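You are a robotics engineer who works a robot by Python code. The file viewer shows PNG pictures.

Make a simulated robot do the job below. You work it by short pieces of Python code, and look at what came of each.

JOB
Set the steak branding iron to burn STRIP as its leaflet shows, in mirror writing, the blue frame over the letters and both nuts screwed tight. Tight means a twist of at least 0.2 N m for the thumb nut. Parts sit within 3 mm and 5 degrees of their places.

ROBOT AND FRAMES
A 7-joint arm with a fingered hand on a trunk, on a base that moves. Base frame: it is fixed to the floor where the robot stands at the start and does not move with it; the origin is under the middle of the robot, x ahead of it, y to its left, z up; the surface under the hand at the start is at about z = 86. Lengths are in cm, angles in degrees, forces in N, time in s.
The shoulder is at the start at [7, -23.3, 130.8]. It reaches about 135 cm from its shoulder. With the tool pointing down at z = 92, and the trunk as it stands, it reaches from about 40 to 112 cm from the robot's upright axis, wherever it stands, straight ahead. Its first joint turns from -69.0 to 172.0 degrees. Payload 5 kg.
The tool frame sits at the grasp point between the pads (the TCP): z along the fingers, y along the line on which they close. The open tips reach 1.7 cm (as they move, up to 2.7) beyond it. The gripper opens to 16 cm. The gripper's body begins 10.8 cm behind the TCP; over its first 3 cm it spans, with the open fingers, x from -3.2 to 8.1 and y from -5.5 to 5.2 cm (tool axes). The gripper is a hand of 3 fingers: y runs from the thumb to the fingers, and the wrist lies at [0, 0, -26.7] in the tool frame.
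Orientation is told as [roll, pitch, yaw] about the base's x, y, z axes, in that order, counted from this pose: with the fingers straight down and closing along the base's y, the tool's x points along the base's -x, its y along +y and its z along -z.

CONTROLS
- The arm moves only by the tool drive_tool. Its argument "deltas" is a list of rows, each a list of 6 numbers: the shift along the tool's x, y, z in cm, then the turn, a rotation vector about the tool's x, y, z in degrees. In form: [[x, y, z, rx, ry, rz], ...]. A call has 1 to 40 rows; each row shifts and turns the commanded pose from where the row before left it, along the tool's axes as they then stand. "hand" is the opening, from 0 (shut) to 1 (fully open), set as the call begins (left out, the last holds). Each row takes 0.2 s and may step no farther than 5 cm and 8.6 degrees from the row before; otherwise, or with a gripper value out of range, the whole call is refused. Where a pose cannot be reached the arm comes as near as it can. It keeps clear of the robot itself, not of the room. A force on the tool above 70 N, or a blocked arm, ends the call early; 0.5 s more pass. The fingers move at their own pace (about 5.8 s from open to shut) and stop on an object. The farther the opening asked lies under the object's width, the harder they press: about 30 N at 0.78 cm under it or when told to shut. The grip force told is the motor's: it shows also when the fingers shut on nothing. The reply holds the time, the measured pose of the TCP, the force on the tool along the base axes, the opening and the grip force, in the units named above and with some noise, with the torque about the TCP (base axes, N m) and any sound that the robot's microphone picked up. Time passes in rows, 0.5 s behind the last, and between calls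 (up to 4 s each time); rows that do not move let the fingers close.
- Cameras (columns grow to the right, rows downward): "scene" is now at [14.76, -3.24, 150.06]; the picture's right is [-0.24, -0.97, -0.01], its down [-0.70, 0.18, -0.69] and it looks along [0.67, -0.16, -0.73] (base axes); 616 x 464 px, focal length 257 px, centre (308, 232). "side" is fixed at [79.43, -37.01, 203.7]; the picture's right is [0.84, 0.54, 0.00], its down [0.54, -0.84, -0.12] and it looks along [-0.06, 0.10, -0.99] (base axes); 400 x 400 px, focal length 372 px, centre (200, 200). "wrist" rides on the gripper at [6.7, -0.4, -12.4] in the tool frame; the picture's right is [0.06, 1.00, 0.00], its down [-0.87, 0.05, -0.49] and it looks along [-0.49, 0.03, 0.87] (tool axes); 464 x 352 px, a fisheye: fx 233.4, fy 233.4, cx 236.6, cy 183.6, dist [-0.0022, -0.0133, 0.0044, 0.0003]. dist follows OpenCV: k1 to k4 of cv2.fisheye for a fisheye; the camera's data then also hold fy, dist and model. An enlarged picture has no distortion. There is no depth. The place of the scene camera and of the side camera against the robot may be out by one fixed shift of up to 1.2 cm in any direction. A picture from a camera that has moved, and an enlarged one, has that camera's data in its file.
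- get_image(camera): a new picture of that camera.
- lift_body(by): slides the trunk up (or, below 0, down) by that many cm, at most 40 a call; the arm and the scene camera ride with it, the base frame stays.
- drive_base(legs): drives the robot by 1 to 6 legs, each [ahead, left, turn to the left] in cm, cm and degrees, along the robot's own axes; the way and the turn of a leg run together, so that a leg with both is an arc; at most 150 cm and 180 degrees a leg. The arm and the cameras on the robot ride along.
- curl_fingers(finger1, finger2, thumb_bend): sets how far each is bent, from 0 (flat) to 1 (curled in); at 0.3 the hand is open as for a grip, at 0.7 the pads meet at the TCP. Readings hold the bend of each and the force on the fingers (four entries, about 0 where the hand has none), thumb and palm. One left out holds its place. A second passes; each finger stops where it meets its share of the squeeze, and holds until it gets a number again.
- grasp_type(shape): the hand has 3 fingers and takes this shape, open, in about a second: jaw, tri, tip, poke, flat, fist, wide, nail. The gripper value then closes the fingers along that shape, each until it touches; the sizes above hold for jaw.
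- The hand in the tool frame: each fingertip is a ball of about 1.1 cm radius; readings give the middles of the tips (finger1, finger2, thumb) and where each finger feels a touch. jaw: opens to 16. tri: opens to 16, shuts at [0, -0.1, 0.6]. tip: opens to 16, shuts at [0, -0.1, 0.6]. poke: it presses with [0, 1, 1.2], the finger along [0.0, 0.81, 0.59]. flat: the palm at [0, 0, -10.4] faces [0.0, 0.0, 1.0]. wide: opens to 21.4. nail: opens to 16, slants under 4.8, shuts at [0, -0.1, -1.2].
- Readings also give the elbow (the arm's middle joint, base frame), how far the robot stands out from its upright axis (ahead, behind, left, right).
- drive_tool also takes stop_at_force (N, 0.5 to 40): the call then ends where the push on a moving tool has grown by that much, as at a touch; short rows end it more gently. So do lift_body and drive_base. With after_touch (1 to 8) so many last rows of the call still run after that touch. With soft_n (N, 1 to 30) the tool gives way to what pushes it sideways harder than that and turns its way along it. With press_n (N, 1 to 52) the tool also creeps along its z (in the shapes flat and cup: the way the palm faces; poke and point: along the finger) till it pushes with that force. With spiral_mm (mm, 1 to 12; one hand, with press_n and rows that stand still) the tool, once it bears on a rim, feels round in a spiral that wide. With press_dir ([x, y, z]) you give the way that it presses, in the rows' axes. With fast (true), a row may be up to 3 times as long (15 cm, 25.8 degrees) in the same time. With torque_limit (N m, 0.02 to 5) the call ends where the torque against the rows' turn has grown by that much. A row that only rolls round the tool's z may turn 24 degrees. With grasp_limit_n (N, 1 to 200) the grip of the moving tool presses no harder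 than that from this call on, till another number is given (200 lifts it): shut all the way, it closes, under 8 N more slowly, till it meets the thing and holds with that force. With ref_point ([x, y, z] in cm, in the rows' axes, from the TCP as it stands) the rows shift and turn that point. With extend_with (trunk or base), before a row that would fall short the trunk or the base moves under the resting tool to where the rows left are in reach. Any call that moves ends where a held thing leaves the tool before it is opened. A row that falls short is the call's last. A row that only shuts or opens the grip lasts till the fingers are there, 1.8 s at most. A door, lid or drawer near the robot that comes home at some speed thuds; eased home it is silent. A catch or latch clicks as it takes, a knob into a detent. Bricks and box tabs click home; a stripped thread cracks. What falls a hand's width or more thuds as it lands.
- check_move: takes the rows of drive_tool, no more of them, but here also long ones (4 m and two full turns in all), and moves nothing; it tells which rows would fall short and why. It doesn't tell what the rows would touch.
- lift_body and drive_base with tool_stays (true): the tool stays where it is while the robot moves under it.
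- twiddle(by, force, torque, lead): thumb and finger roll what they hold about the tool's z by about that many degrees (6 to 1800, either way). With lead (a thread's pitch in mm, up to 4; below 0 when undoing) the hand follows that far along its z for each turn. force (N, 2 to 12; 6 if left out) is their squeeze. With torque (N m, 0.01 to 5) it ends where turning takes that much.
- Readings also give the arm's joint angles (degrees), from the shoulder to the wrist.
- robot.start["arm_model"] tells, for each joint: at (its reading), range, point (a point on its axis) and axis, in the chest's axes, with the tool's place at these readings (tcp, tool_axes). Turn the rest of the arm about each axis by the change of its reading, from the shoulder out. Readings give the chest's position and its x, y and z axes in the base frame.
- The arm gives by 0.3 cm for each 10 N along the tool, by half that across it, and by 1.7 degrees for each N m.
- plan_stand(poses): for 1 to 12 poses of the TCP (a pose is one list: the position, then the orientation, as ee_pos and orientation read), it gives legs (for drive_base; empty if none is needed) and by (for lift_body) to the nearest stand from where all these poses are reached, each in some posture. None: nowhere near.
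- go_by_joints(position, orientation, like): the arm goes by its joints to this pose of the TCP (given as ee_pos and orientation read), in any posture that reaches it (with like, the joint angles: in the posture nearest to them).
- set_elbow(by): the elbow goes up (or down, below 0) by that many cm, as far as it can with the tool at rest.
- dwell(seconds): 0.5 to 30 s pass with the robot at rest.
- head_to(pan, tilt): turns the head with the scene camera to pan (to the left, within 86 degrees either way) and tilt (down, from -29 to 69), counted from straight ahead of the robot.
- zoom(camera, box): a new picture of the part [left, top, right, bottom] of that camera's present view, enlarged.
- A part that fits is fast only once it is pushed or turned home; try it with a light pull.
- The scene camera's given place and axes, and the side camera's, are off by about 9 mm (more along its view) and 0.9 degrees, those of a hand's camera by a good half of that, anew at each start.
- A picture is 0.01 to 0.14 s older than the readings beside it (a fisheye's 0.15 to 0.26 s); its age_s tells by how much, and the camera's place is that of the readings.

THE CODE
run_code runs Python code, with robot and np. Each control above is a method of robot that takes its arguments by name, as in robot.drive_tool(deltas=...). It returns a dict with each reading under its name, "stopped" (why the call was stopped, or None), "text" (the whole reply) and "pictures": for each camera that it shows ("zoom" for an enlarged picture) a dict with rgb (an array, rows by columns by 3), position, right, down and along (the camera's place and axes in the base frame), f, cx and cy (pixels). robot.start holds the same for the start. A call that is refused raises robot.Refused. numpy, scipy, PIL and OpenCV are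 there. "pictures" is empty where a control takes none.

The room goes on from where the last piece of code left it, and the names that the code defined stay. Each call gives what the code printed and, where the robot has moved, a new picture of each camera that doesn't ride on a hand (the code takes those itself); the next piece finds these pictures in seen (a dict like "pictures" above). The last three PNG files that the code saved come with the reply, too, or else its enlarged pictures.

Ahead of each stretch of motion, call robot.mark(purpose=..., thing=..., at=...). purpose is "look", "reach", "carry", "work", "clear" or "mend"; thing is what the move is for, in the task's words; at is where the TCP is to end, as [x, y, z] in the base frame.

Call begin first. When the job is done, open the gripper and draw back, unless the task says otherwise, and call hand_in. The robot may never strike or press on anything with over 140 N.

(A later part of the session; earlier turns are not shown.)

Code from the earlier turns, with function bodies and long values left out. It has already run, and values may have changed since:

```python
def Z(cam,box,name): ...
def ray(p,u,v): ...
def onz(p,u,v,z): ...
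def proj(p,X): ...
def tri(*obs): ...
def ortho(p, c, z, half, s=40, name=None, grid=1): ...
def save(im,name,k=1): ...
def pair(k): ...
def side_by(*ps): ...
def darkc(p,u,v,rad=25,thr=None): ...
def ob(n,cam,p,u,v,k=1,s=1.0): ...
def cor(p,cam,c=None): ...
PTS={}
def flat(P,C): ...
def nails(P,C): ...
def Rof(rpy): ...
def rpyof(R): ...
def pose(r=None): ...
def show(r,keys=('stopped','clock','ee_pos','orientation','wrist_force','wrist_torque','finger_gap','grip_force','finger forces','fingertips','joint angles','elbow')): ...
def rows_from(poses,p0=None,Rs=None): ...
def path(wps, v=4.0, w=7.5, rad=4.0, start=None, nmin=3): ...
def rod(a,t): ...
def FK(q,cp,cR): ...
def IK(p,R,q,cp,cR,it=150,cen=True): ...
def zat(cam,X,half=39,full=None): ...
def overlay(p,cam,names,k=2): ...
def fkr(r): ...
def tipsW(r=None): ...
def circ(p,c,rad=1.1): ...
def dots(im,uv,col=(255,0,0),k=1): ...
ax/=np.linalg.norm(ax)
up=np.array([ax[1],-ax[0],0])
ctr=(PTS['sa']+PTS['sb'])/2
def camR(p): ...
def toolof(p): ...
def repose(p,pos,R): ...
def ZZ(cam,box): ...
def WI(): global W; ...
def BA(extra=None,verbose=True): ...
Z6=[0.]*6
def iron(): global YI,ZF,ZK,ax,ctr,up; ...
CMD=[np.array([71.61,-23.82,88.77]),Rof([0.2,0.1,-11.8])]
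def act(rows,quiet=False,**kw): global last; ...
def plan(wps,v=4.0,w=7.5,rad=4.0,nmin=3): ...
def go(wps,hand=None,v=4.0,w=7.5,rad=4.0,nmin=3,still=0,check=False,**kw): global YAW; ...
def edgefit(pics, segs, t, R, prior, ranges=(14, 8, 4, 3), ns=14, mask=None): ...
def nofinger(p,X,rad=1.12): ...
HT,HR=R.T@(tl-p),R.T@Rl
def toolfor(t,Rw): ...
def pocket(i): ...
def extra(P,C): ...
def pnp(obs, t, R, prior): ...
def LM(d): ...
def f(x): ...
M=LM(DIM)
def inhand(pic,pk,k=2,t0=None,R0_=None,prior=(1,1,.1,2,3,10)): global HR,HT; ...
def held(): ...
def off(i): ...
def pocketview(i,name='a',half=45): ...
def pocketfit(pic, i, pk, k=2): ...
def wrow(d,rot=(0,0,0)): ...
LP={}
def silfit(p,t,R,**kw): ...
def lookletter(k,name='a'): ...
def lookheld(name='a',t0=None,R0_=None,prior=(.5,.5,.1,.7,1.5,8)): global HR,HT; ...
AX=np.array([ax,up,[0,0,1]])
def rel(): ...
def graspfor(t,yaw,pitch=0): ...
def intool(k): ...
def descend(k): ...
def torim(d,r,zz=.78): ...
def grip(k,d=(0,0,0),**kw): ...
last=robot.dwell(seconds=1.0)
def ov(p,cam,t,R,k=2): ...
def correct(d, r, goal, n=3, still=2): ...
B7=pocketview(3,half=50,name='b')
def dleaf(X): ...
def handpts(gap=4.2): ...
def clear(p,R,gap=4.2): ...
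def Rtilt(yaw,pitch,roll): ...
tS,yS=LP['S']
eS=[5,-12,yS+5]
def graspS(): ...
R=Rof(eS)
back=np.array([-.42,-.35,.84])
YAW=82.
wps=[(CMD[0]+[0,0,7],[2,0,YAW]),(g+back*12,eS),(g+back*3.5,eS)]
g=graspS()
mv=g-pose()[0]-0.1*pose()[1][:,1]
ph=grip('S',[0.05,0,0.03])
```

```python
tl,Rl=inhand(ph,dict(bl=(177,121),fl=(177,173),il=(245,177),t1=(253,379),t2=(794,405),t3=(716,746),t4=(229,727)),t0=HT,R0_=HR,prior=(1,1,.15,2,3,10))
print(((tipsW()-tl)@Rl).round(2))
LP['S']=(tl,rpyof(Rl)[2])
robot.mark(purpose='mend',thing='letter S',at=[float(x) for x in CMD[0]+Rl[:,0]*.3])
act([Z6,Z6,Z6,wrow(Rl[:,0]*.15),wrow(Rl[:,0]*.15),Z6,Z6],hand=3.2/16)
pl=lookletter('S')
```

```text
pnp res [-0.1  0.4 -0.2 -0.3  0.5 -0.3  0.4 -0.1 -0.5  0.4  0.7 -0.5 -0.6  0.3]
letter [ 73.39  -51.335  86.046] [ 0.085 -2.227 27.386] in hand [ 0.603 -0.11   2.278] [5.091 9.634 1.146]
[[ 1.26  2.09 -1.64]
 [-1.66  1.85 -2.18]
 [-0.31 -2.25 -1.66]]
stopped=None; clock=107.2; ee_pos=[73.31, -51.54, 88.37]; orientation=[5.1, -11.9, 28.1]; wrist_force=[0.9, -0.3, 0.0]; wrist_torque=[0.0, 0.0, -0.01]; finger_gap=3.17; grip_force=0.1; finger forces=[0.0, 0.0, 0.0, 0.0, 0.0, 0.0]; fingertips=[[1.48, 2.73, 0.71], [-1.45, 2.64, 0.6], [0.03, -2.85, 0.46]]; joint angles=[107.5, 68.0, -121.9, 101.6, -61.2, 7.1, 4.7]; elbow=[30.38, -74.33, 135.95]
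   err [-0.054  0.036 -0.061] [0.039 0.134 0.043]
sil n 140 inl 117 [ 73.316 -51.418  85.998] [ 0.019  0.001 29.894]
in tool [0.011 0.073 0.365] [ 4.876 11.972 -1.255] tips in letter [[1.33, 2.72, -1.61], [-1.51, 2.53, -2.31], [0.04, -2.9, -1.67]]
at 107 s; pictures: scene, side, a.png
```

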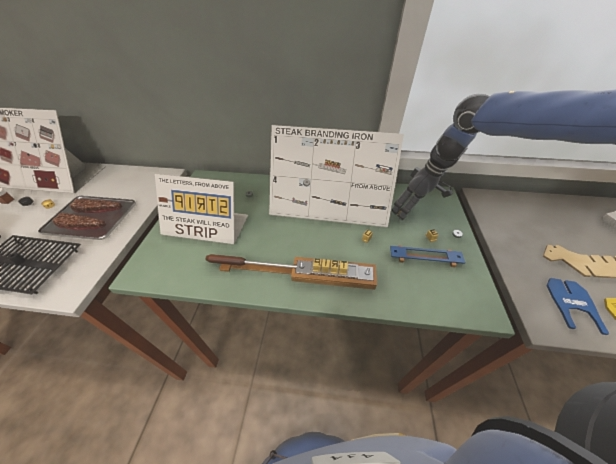

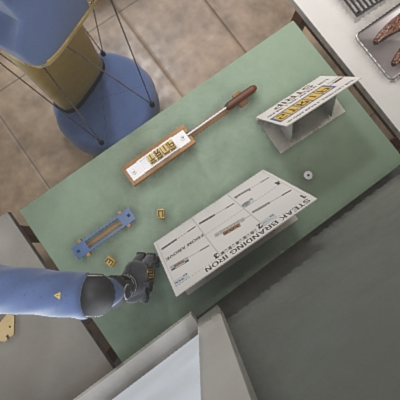

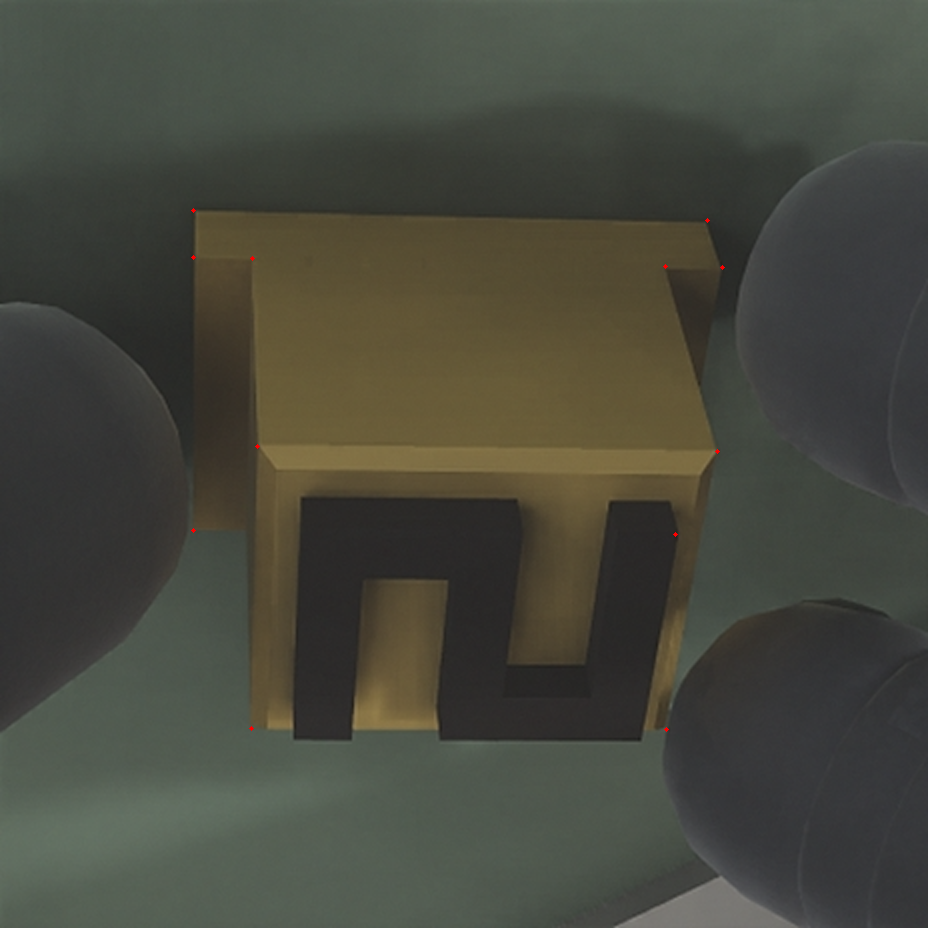

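```python
tS,yS=LP['S'];Rl=Rof([0,0,yS])
act([wrow(Rl[:,0]*.02+[0,0,-.02],(0,0,2.25))]*2+[Z6,Z6])
pl=lookletter('S');tt=(tipsW()-LP['S'][0])@Rof([0,0,LP['S'][1]])
if -1.37<tt[1,0]<-1.17: ph=grip('S')
```

```text
stopped=None; clock=108.2; ee_pos=[73.3, -51.65, 88.52]; orientation=[5.2, -12.0, 32.4]; wrist_force=[0.6, -1.0, 0.0]; wrist_torque=[0.0, -0.01, -0.01]; finger_gap=3.17; grip_force=0.0; finger forces=[0.0, 0.1, 0.1, 0.0, 0.0, 0.0]; fingertips=[[1.48, 2.73, 0.71], [-1.45, 2.64, 0.6], [0.03, -2.85, 0.46]]; joint angles=[107.4, 67.9, -122.0, 101.0, -61.3, 8.2, 0.0]; elbow=[30.83, -73.95, 136.16]
   err [-0.03  -0.053  0.129] [ 0.165  0.105 -0.136]
sil n 110 inl 101 [ 73.489 -51.394  86.036] [-0.002 -0.001 29.505]
in tool [-0.194  0.068  0.523] [ 5.485 11.858  3.427] tips in letter [[1.78, 2.58, -1.73], [-1.06, 2.63, -2.43], [0.03, -2.92, -1.78]]
at 108 s; pictures: scene, side, a.png
```

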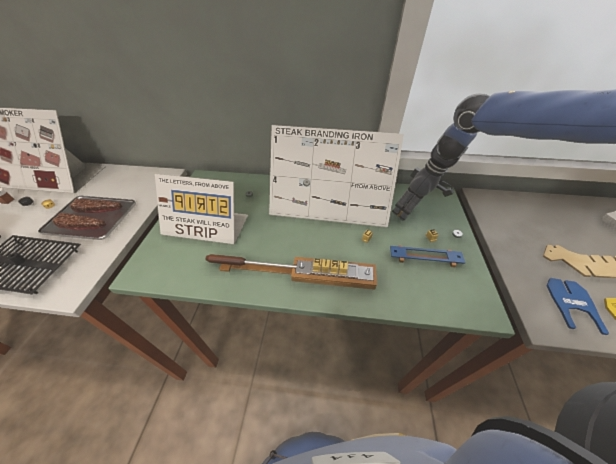

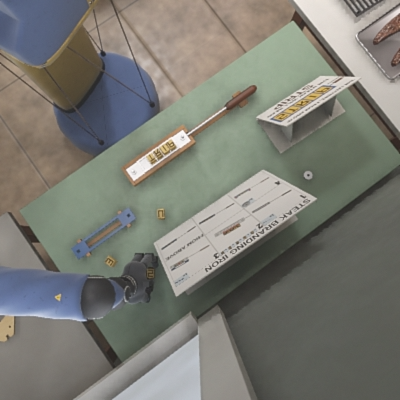

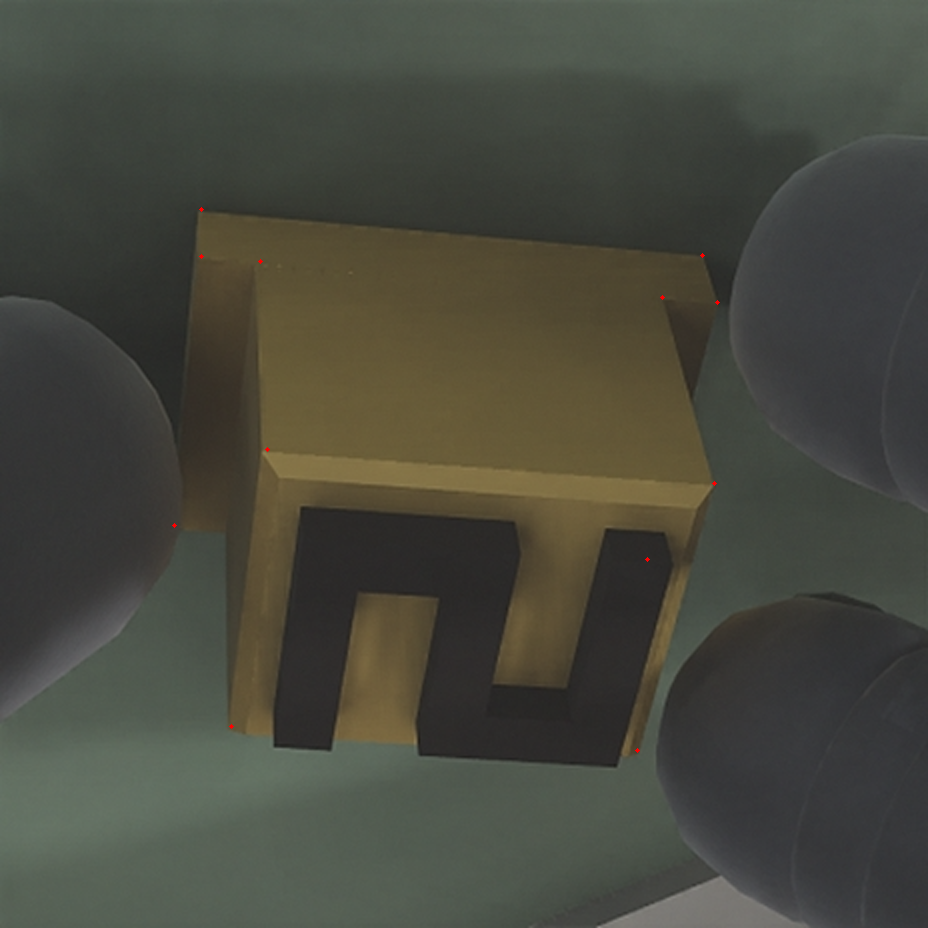

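```python
q=cor(pl,'wrist')
t,R=pnp([(q,M[n],u/2,v/2) for n,(u,v) in dict(bl=(200,211),br=(703,256),fl=(200,257),fr=(718,303),t1=(265,450),t2=(716,484),t3=(639,756),t4=(228,733)).items()],LP['S'][0],Rof([0,0,LP['S'][1]]),(1,1,.3,.2,.2,10));print(t,rpyof(R),((tipsW()-t)@R).round(2))
LP['S']=(t,rpyof(R)[2])
```

```text
pnp res [-0.7 -0.4  0.4  0.  -0.6  0.3  0.4  0.1 -0.   0.6  0.   0.8 -0.1 -0.5
  0.6 -1.1]
[ 73.453 -51.441  86.141] [ 0.001 -0.149 29.532] [[ 1.72  2.61 -1.63]
 [-1.13  2.65 -2.33]
 [-0.03 -2.89 -1.67]]
at 108 s; pictures: none, as the robot has not moved
```

```python
act([wrow(-R[:,0]*.10+[0,0,-.04]),Z6,Z6])
pl=lookletter('S');tt=(tipsW()-LP['S'][0])@Rof([0,0,LP['S'][1]])
if -1.38<tt[1,0]<-1.17: ph=grip('S')
```

```text
stopped=None; clock=108.9; ee_pos=[73.25, -51.65, 88.41]; orientation=[5.2, -12.0, 32.4]; wrist_force=[-0.1, -0.7, -0.6]; wrist_torque=[-0.05, 0.03, -0.02]; finger_gap=3.17; grip_force=0.0; finger forces=[0.0, 0.1, 0.0, 0.1, 0.0, 0.0]; fingertips=[[1.48, 2.73, 0.71], [-1.45, 2.64, 0.6], [0.03, -2.85, 0.46]]; joint angles=[107.3, 67.8, -122.0, 100.9, -61.2, 8.2, 0.1]; elbow=[30.84, -74.31, 136.25]
   err [-0.167 -0.102  0.059] [ 0.165  0.105 -0.136]
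sil n 122 inl 101 [ 73.307 -51.467  86.134] [ 0.008  0.    29.72 ]
in tool [-0.09   0.099  0.291] [ 5.453 11.869  3.213] tips in letter [[1.62, 2.59, -1.52], [-1.23, 2.62, -2.23], [-0.11, -2.92, -1.57]]
stopped=None; clock=111.9; ee_pos=[73.28, -51.64, 88.38]; orientation=[5.2, -12.0, 32.4]; wrist_force=[0.0, -0.5, 0.2]; wrist_torque=[-0.02, 0.0, -0.01]; finger_gap=2.18; grip_force=10.1; finger forces=[4.4, 3.4, 0.0, 0.0, 8.1, 0.0]; fingertips=[[1.47, 2.12, 0.54], [-1.55, 2.09, 0.55], [0.03, -2.19, 0.42]]; joint angles=[107.3, 67.8, -122.0, 100.9, -61.2, 8.2, 0.1]; elbow=[30.84, -74.31, 136.25]
   err [-0.137 -0.092  0.029] [ 0.165  0.105 -0.136]
[[1.03, 1.4, 0.74], [-1.08, 1.35, 0.46], [-0.01, -1.21, 0.51]]
sil n 83 inl 68 [ 73.323 -51.496  86.133] [ 0.134  0.416 29.677]
in hand [ 0.357 -0.103  2.222] [ 5.321 12.278  3.29 ] tips [[1.59, 1.99, -1.59], [-1.36, 2.11, -2.22], [-0.08, -2.24, -1.64]]
at 112 s; pictures: scene, side, a.png, b.png
```

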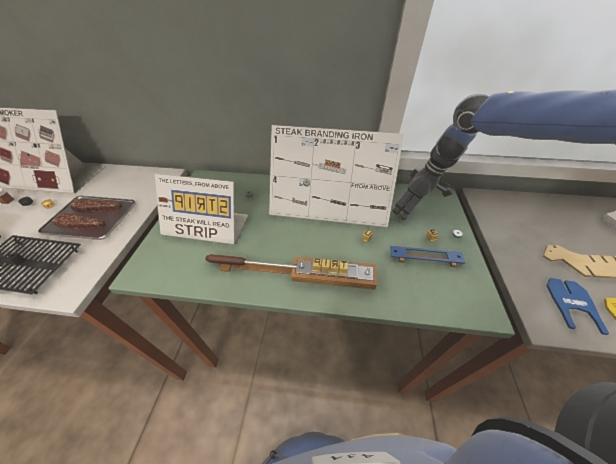

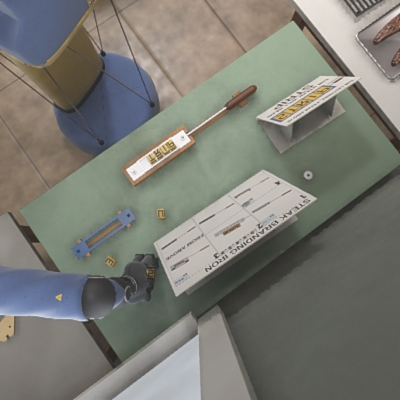

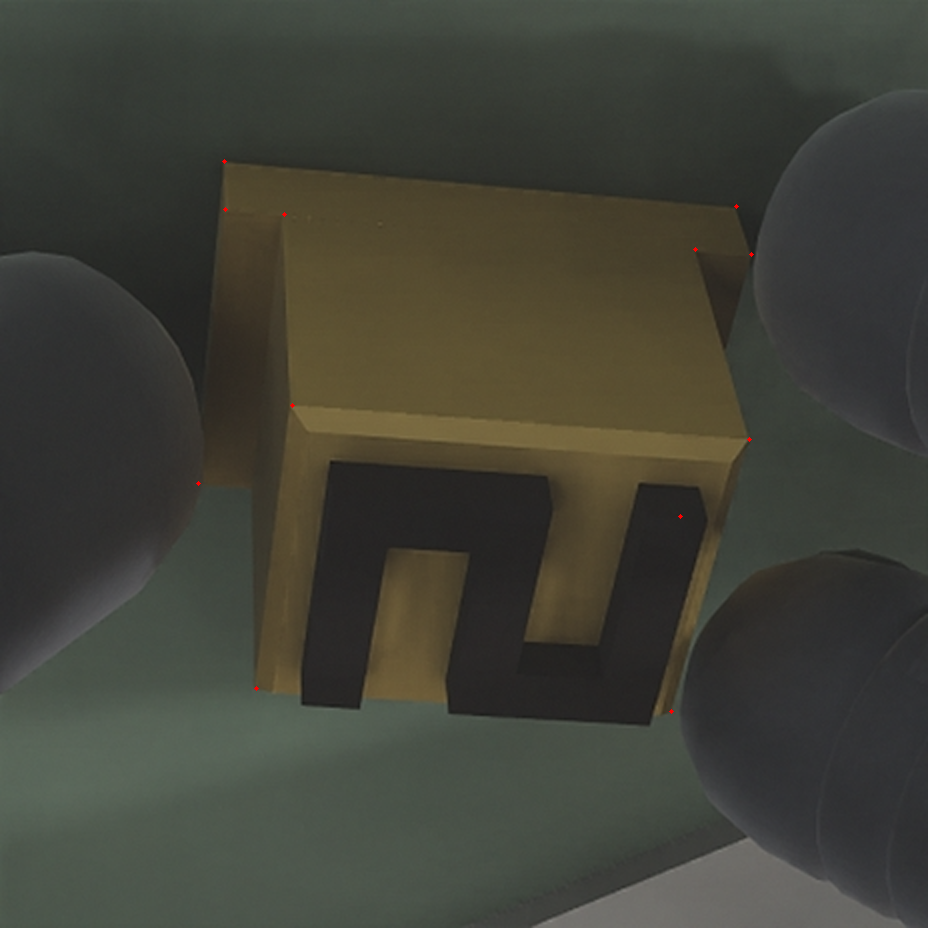

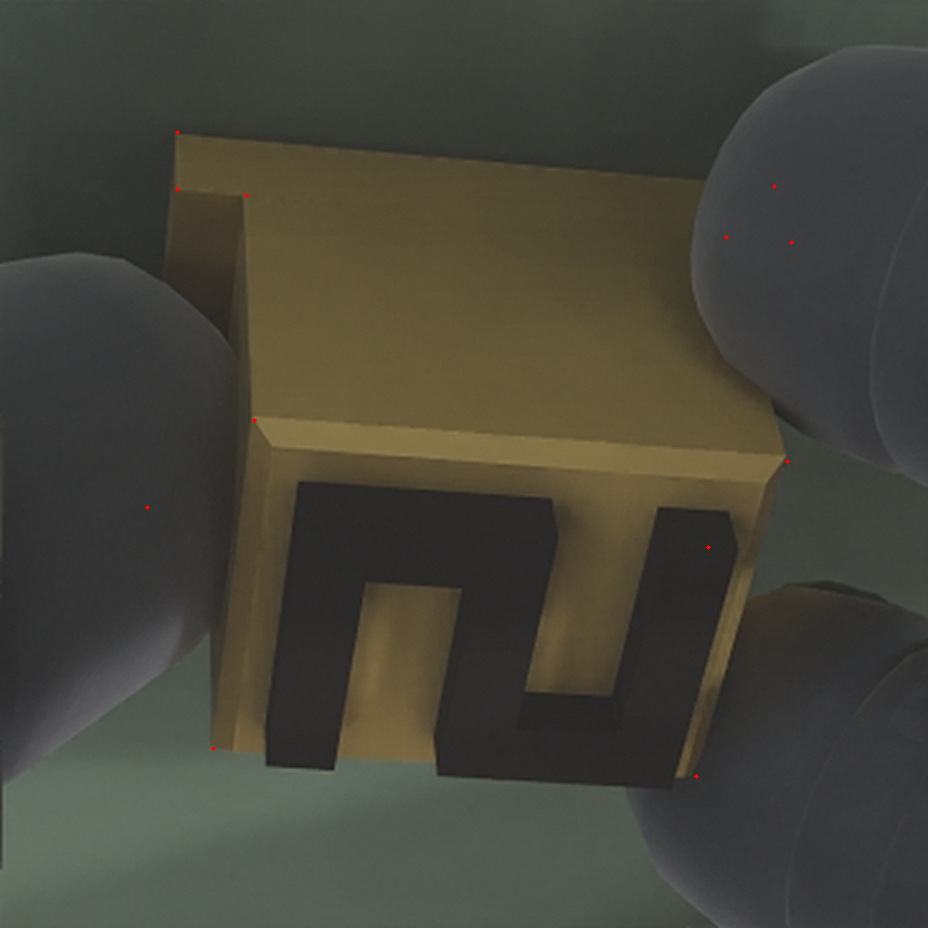

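```python
tp,te=toolfor(pocket(4),Rof([0,0,YI+.1]));print(tp,te)
robot.mark(purpose='carry',thing='letter S',at=[float(x) for x in tp])
tp=tp-0.1*ax+0.2*up;YAW=32.5
wps=[(CMD[0]+back*12,rpyof(CMD[1])),(np.array([56,-42,99.]),(rpyof(CMD[1])+te)/2),(tp-0.3*ax+[0,0,7.5],te),(tp+[0,0,1.35],te)]
print([clear(p,R_,2.2)[0] for p,R_ in path(wps,rad=3.5,start=(CMD[0],rpyof(CMD[1])))])
go(wps,still=2,rad=3.2,v=3.5,check=True)
ph=lookheld('b');off(4);B6=pocketview(4,half=50)
```

```text
[ 53.298 -24.233  91.128] [  5.043 -12.409  71.471]
[np.float64(1.57), np.float64(2.47), np.float64(4.5), np.float64(7.2), np.float64(8.46), np.float64(9.78), np.float64(10.46), np.float64(12.06), np.float64(13.62), np.float64(14.54), np.float64(16.03), np.float64(17.67), np.float64(19.16), np.float64(18.48), np.float64(17.38), np.float64(16.93)]
stopped=None; clock=116.0; ee_pos=[53.08, -24.33, 92.26]; orientation=[5.1, -12.4, 71.8]; wrist_force=[-0.2, -0.3, -1.0]; wrist_torque=[-0.02, -0.01, 0.0]; finger_gap=2.16; grip_force=9.5; finger forces=[4.2, 3.5, 0.0, 0.0, 8.0, 0.1]; fingertips=[[1.47, 2.12, 0.54], [-1.55, 2.09, 0.55], [0.03, -2.19, 0.42]]; joint angles=[109.6, 59.0, -120.1, 134.4, -61.5, 2.8, 0.4]; elbow=[37.32, -70.06, 139.69]
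   err [-0.368  0.069 -0.218] [0.009 0.056 0.341]
sil n 66 inl 55 [ 53.041 -24.222  90.05 ] [-0.073  0.001 68.87 ]
in hand [ 0.386 -0.123  2.176] [ 5.468 12.263  3.461] tips [[1.56, 2.01, -1.56], [-1.39, 2.13, -2.19], [-0.13, -2.21, -1.6]]
letter-pocket (ax,up,z) [-0.208 -0.145  1.168] [-0.073  0.001  0.255]
pocket 2 -1 1 178 907; pocket 3 -1 -1 603 719; pocket 3 -1 1 198 687; pocket 3 1 -1 553 910; pocket 3 1 1 179 886; pocket 4 -1 -1 669 463; pocket 4 -1 1 222 420; pocket 4 1 -1 609 695; pocket 4 1 1 200 662; bl 249 445; br 697 486; fl 249 487; fr 710 528; il 302 492; ir 661 524; t1 308 661; t2 708 692; t3 638 928; t4 276 907; gl 226 726; gr 647 756;
at 116 s; pictures: scene, side, b.png, a.png
```

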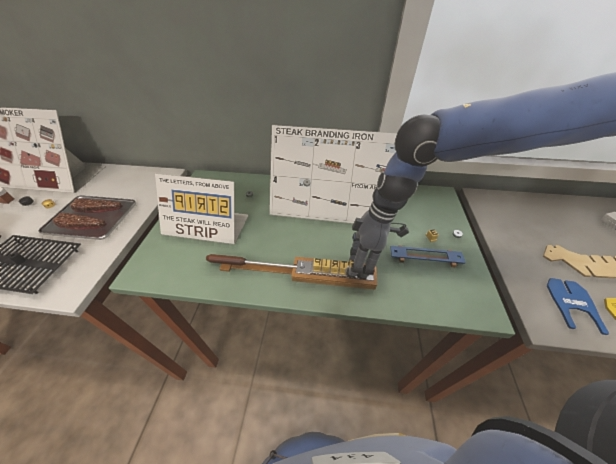

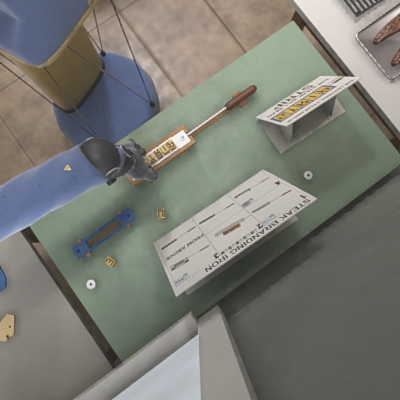

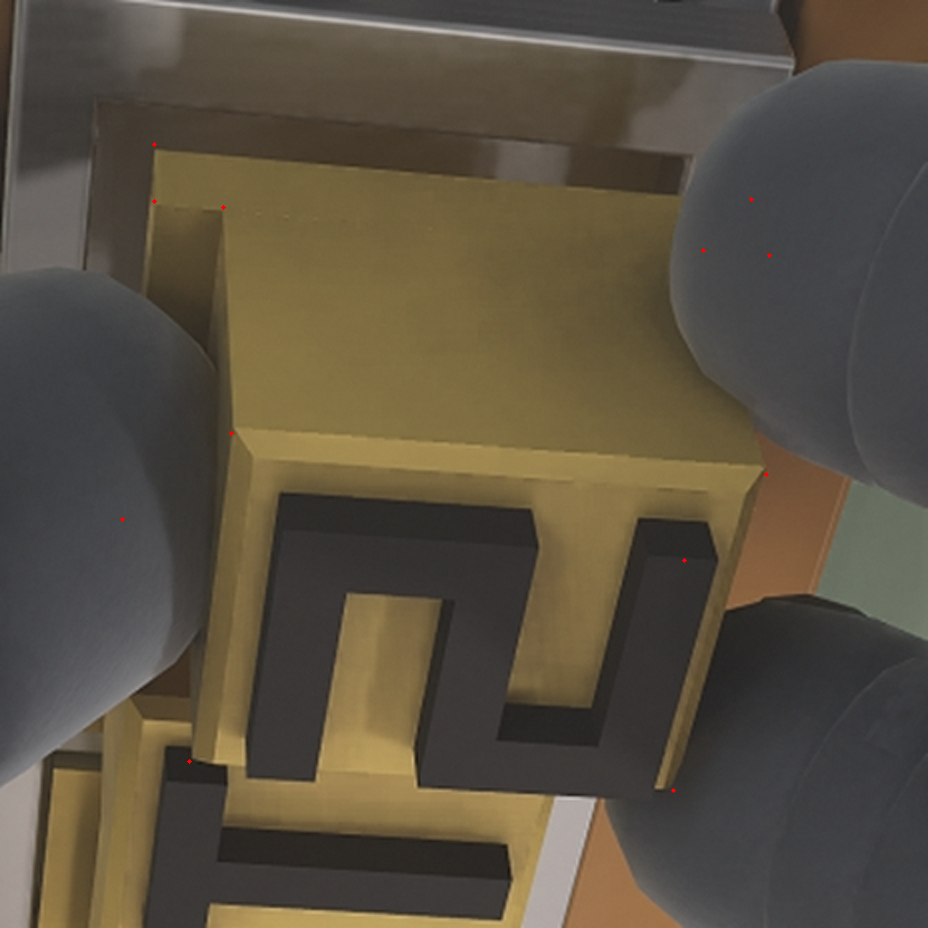

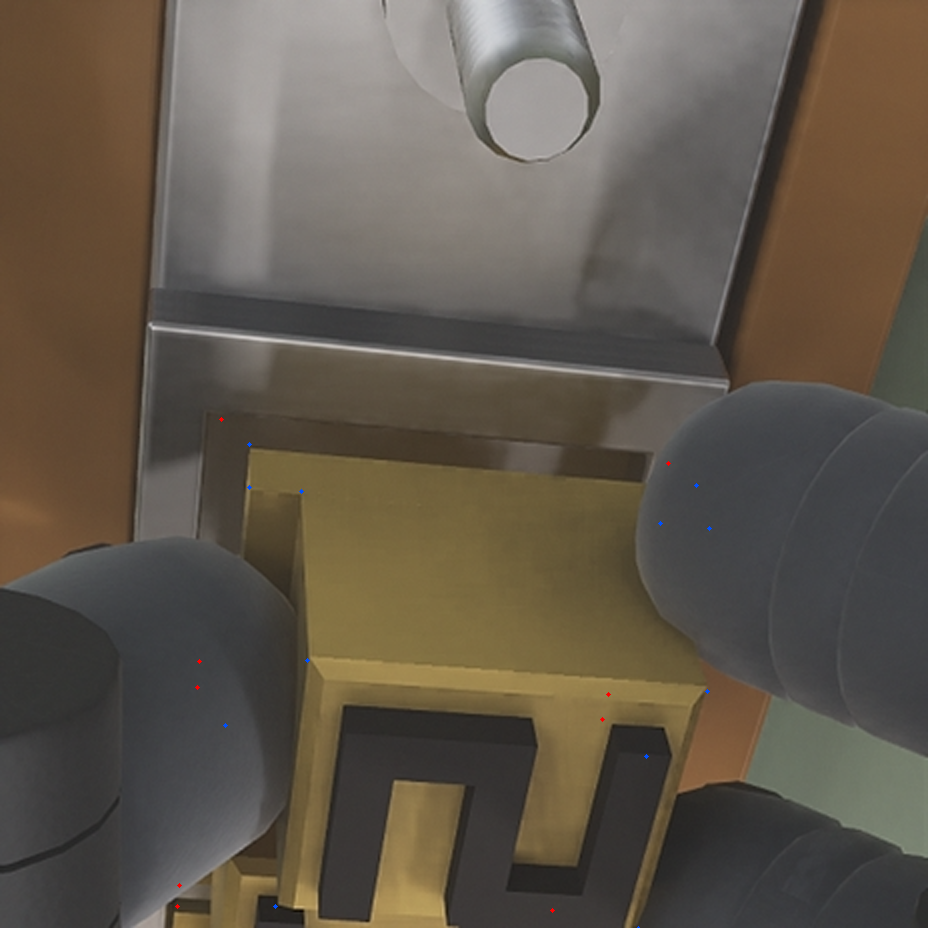

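```python
t7,R7=pocketfit(B7,3,{(3,-1,1):(220,371),(4,-1,-1):(759,187),(4,-1,1):(318,42),(4,1,1):(229,341)})
rim=R7.T@(onz(cor(B7,'wrist'),847/2,124/2,t7[2]+.6)-t7)-[2.5,0,0];print(rim)
def endfit(pic,pk):
    m=dict(kF=(1.12,-1.715,-.6),kN=(1.12,1.715,-.6),rF=(rim[0],-rim[1],-.6),rN=(rim[0],rim[1],-.6),sb=(4.39,0,-2.58))
    t,R=pnp([(cor(pic,'wrist'),m[n],u/2,v/2) for n,(u,v) in pk.items()],pocket(4),Rof([0,0,YI]),(.3,.3,.3,.3,.3,.5))
    print('pocket shift',AX@(t-pocket(4)),rpyof(R)-[0,0,YI]);return t,R
tk,Rk=endfit(B6,dict(kF=(206,410),kN=(652,452),rF=(148,324),rN=(729,385),sb=(537,109)))
inhand(ph,dict(bl=(156,149),fl=(155,205),il=(224,210),t1=(233,427),t2=(766,466),t3=(672,790),t4=(191,760)),t0=HT,R0_=HR,prior=(1,1,.15,1,2,10))
d,r=rel()
correct(d,r*[.5,.5,1],[-0.02,-0.03,.74],n=3)
B6=pocketview(4,half=50)
```

```text
pnp res [-0.3  0.3  0.3 -0.1  0.   0.5  0.  -0.7]
pocket shift [-0.034  0.227 -0.071] [-0.013 -0.03   0.111]
[ 1.725  2.149 -0.603]
pnp res [-0.9 -1.1  0.6 -0.3  0.9  1.7 -0.9  0.7  0.3 -0.8]
pocket shift [-0.073  0.134 -0.036] [0.092 0.278 0.155]
pnp res [-0.5  0.4  0.1 -0.6  0.1  0.   0.2 -0.4 -0.6  0.9  0.8 -0.3 -0.1  0.1]
letter [ 53.06  -24.149  90.003] [-0.074 -1.391 68.821] in hand [ 0.323 -0.124  2.238] [ 5.516 10.871  3.443]
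rel (ax,up,z) [-0.06  -0.288  1.158] rot [ 1.496 -0.759  0.049]
stopped=None; clock=117.1; ee_pos=[53.51, -24.54, 91.93]; orientation=[5.1, -11.6, 71.2]; wrist_force=[-1.5, -0.3, -1.0]; wrist_torque=[0.0, 0.03, 0.0]; finger_gap=2.16; grip_force=10.3; finger forces=[4.4, 4.5, 0.0, 0.1, 7.8, 0.0]; fingertips=[[1.47, 2.12, 0.54], [-1.55, 2.09, 0.55], [0.03, -2.19, 0.42]]; joint angles=[109.4, 58.3, -120.1, 133.9, -61.9, 2.8, 1.0]; elbow=[37.89, -69.28, 139.94]
   err [-0.208 -0.114 -0.132] [-0.001 -0.069 -0.21 ]
pocket 3 -1 -1 603 748; pocket 3 -1 1 196 721; pocket 3 1 1 175 920; pocket 4 -1 -1 672 491; pocket 4 -1 1 223 452; pocket 4 1 -1 609 724; pocket 4 1 1 198 695; bl 189 443; br 633 484; fl 189 483; fr 646 524; il 241 488; ir 597 520; t1 248 650; t2 645 681; t3 577 921; t4 216 899; gl 165 724; gr 584 755;
at 117 s; pictures: scene, side, a.png
```

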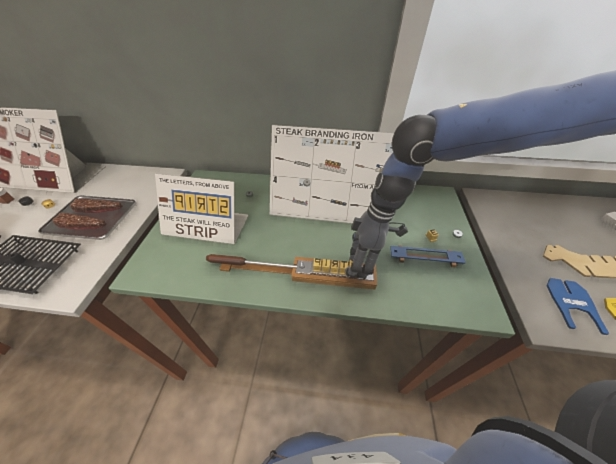

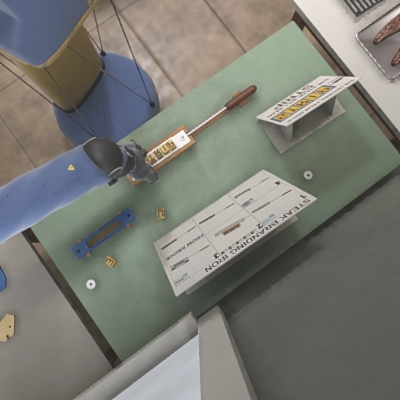

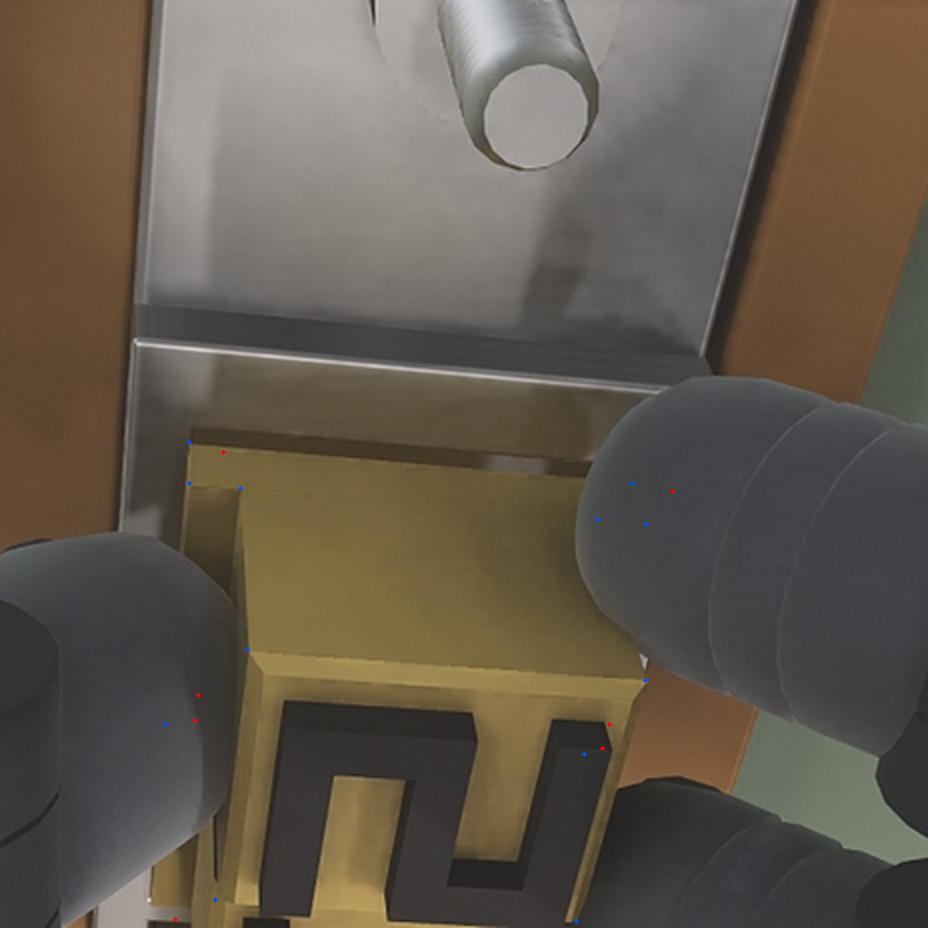

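```python
tk,Rk=endfit(B6,dict(kF=(191,425),rF=(133,340),sb=(536,117)))
d,r=rel()
act([wrow(-0.06*up),Z6]+[wrow([0,0,-.12])]*9,stop_at_force=5)
B6=pocketview(4,half=50)
```

```text
pnp res [-1.1 -0.8  1.1  1.3  0.  -0.4]
pocket shift [-0.139  0.27  -0.128] [ 0.07   0.138 -0.211]
rel (ax,up,z) [-0.064  0.056  0.918] rot [ 0.609 -0.442 -0.183]
stopped=stopped in row 10: the force on the tool changed by as much as was asked; the commanded pose now lies on the row's line, as far along as the tool got; clock=119.6; ee_pos=[53.51, -24.39, 91.42]; orientation=[5.1, -11.5, 71.2]; wrist_force=[-2.5, -0.7, -1.1]; wrist_torque=[0.03, 0.0, 0.04]; finger_gap=2.25; grip_force=10.2; finger forces=[5.2, 4.6, 0.0, 0.1, 8.0, 0.0]; fingertips=[[1.47, 2.12, 0.54], [-1.47, 2.14, 0.5], [-0.04, -2.02, 0.39]]; joint angles=[108.7, 58.2, -120.1, 133.8, -61.7, 2.2, 0.8]; elbow=[38.27, -69.02, 139.45]
   err [0. 0. 0.] [0. 0. 0.]
pocket 2 -1 1 163 917; pocket 3 -1 -1 608 719; pocket 3 -1 1 186 691; pocket 3 1 -1 554 916; pocket 3 1 1 165 896; pocket 4 -1 -1 681 454; pocket 4 -1 1 214 414; pocket 4 1 -1 615 694; pocket 4 1 1 188 665; bl 184 386; br 631 427; fl 184 427; fr 645 468; il 236 432; ir 596 464; t1 243 594; t2 644 626; t3 575 868; t4 211 846; gl 160 670; gr 582 700;
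at 120 s; pictures: scene, side, a.png
```

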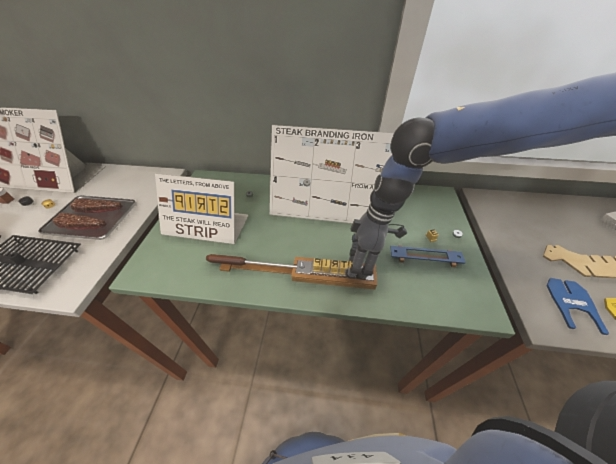

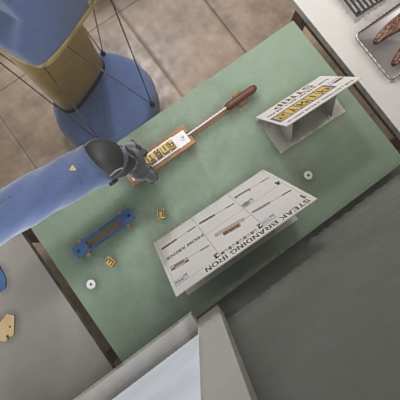

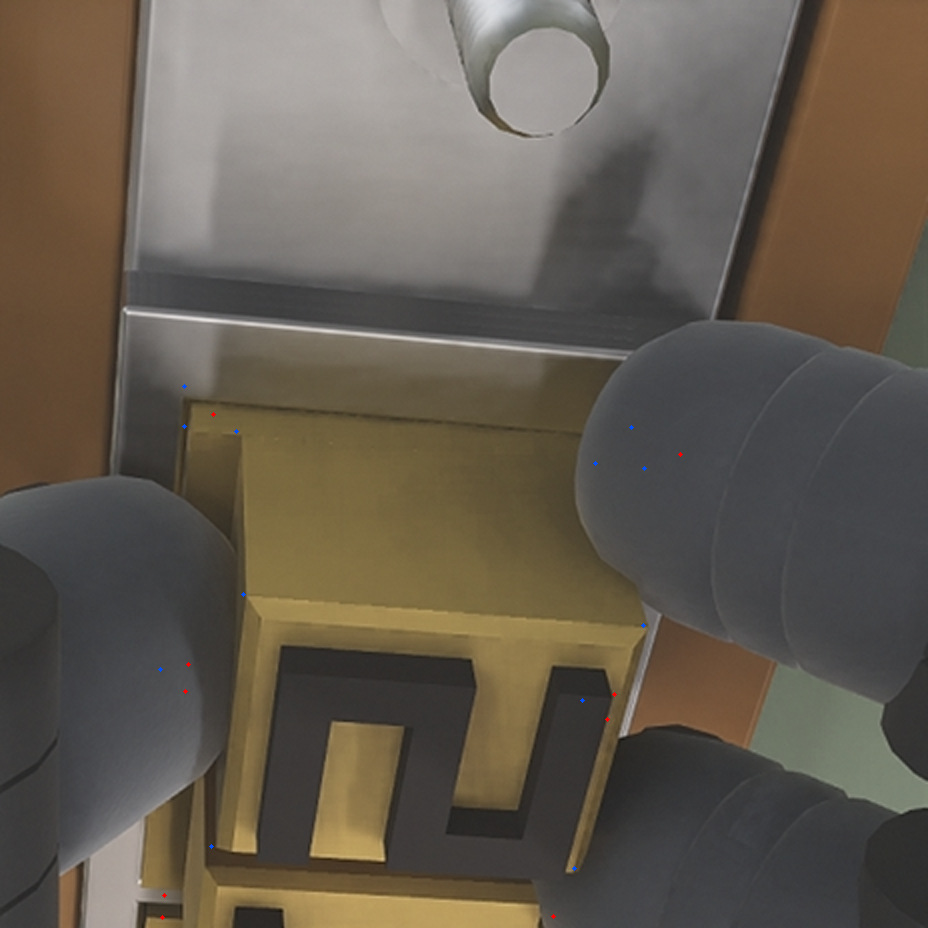

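```python
act([wrow(-0.08*up),Z6]+[wrow([0,0,-.12])]*7,stop_at_force=6)
B6=pocketview(4,half=50)
```

```text
stopped=stopped in row 6: the force on the tool changed by as much as was asked; the commanded pose now lies on the row's line, as far along as the tool got; clock=121.4; ee_pos=[53.49, -24.39, 91.39]; orientation=[5.1, -11.5, 71.2]; wrist_force=[-0.9, -1.3, -1.0]; wrist_torque=[-0.02, 0.03, 0.01]; finger_gap=2.32; grip_force=10.4; finger forces=[5.3, 4.8, 0.1, 0.0, 8.3, 0.0]; fingertips=[[1.47, 2.12, 0.54], [-1.47, 2.14, 0.5], [-0.04, -2.02, 0.39]]; joint angles=[108.6, 58.2, -120.0, 133.8, -61.8, 2.2, 0.9]; elbow=[38.37, -69.28, 139.29]
   err [0. 0. 0.] [0. 0. 0.]
pocket 2 -1 1 162 917; pocket 3 -1 -1 608 719; pocket 3 -1 1 185 691; pocket 3 1 -1 554 916; pocket 3 1 1 164 896; pocket 4 -1 -1 681 454; pocket 4 -1 1 212 414; pocket 4 1 -1 615 694; pocket 4 1 1 187 665; bl 186 383; br 633 424; fl 186 423; fr 647 465; il 238 428; ir 597 460; t1 245 591; t2 646 622; t3 577 865; t4 213 843; gl 162 666; gr 584 697;
at 121 s; pictures: scene, side, a.png
```

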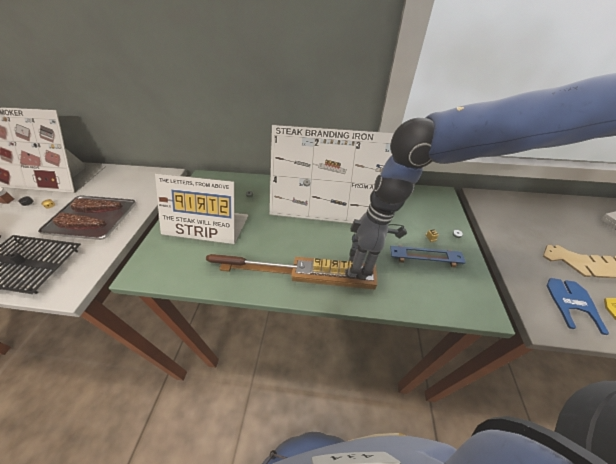

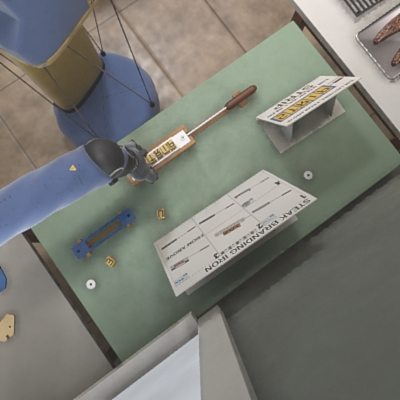

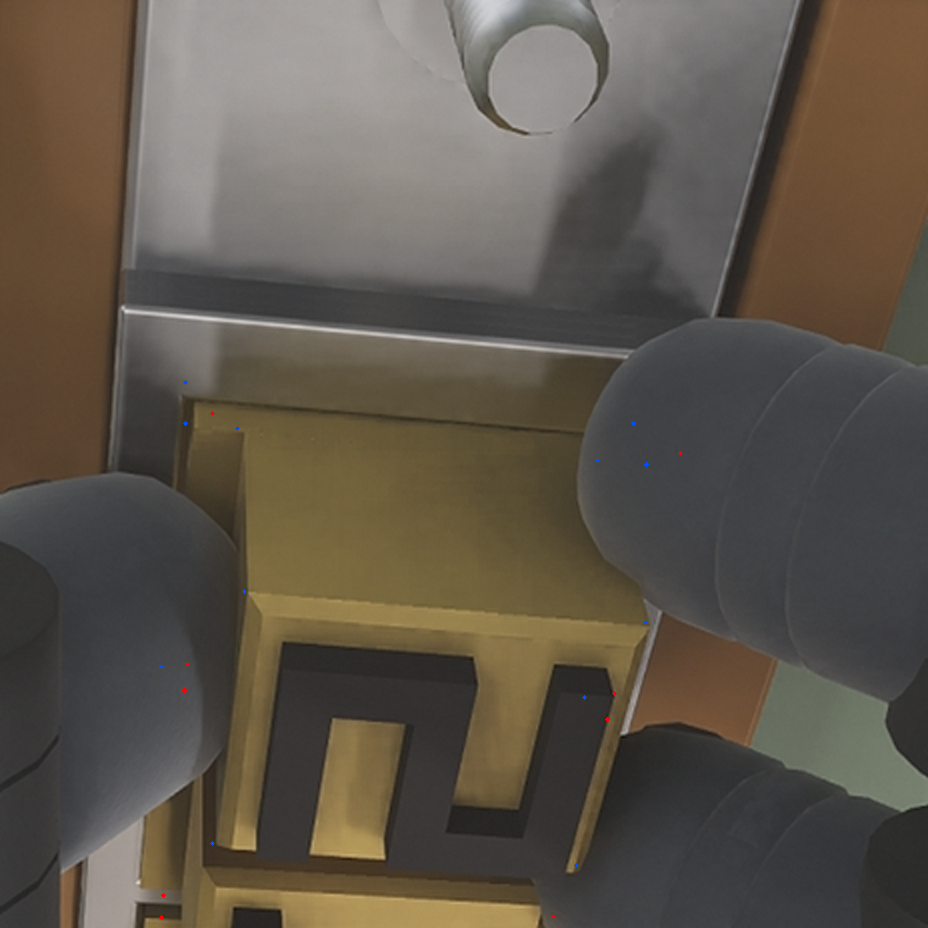

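```python
robot.mark(purpose='clear',thing='letter S',at=[float(x) for x in CMD[0]+[0,0,7]])
act([Z6,Z6],hand=4.2/16);print([l for l in last['text'].split('\n') if 'sound' in l or 'heard' in l])
B6=pocketview(4,half=60)
save(side_by(zat('side',ctr,34),zat('scene',ctr,45)),'b')
for k in ['fA','fB','fC','fD','wA','wB','wC','wD']: print(k,PTS[k])
```

```text
stopped=None; clock=122.7; ee_pos=[53.44, -24.36, 91.29]; orientation=[5.1, -11.5, 71.2]; wrist_force=[-0.2, -0.1, -0.9]; wrist_torque=[0.0, -0.02, 0.02]; finger_gap=4.11; grip_force=0.0; finger forces=[0.1, 0.0, 0.1, 0.0, 0.0, 0.0]; fingertips=[[1.48, 3.25, 0.56], [-1.44, 3.11, 0.77], [0.12, -3.31, 0.47]]; joint angles=[108.5, 58.2, -120.0, 133.8, -61.8, 2.1, 0.9]; elbow=[38.37, -69.28, 139.29]
   err [-0.05  0.03 -0.1 ] [0. 0. 0.]
[]
pocket 2 -1 -1 520 876; pocket 2 -1 1 204 860; pocket 3 -1 -1 569 698; pocket 3 -1 1 223 675; pocket 3 1 -1 525 859; pocket 3 1 1 206 843; pocket 4 -1 -1 628 482; pocket 4 -1 1 245 449; pocket 4 1 -1 575 678; pocket 4 1 1 225 654; bl 229 419; br 594 453; fl 229 452; fr 605 486; il 272 456; ir 565 482; t1 277 589; t2 604 614; t3 548 812; t4 251 794; gl 210 650; gr 554 675; 
fA [ 56.18  -38.339  87.688]
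fB [ 60.019 -39.848  87.696]
fC [ 48.327 -58.377  87.696]
fD [ 52.153 -59.891  87.692]
wA [ 55.125 -42.857  87.695]
wB [ 57.655 -43.866  87.699]
wC [ 50.626 -54.365  87.697]
wD [ 53.148 -55.353  87.701]
at 123 s; pictures: scene, side, a.png, b.png
```

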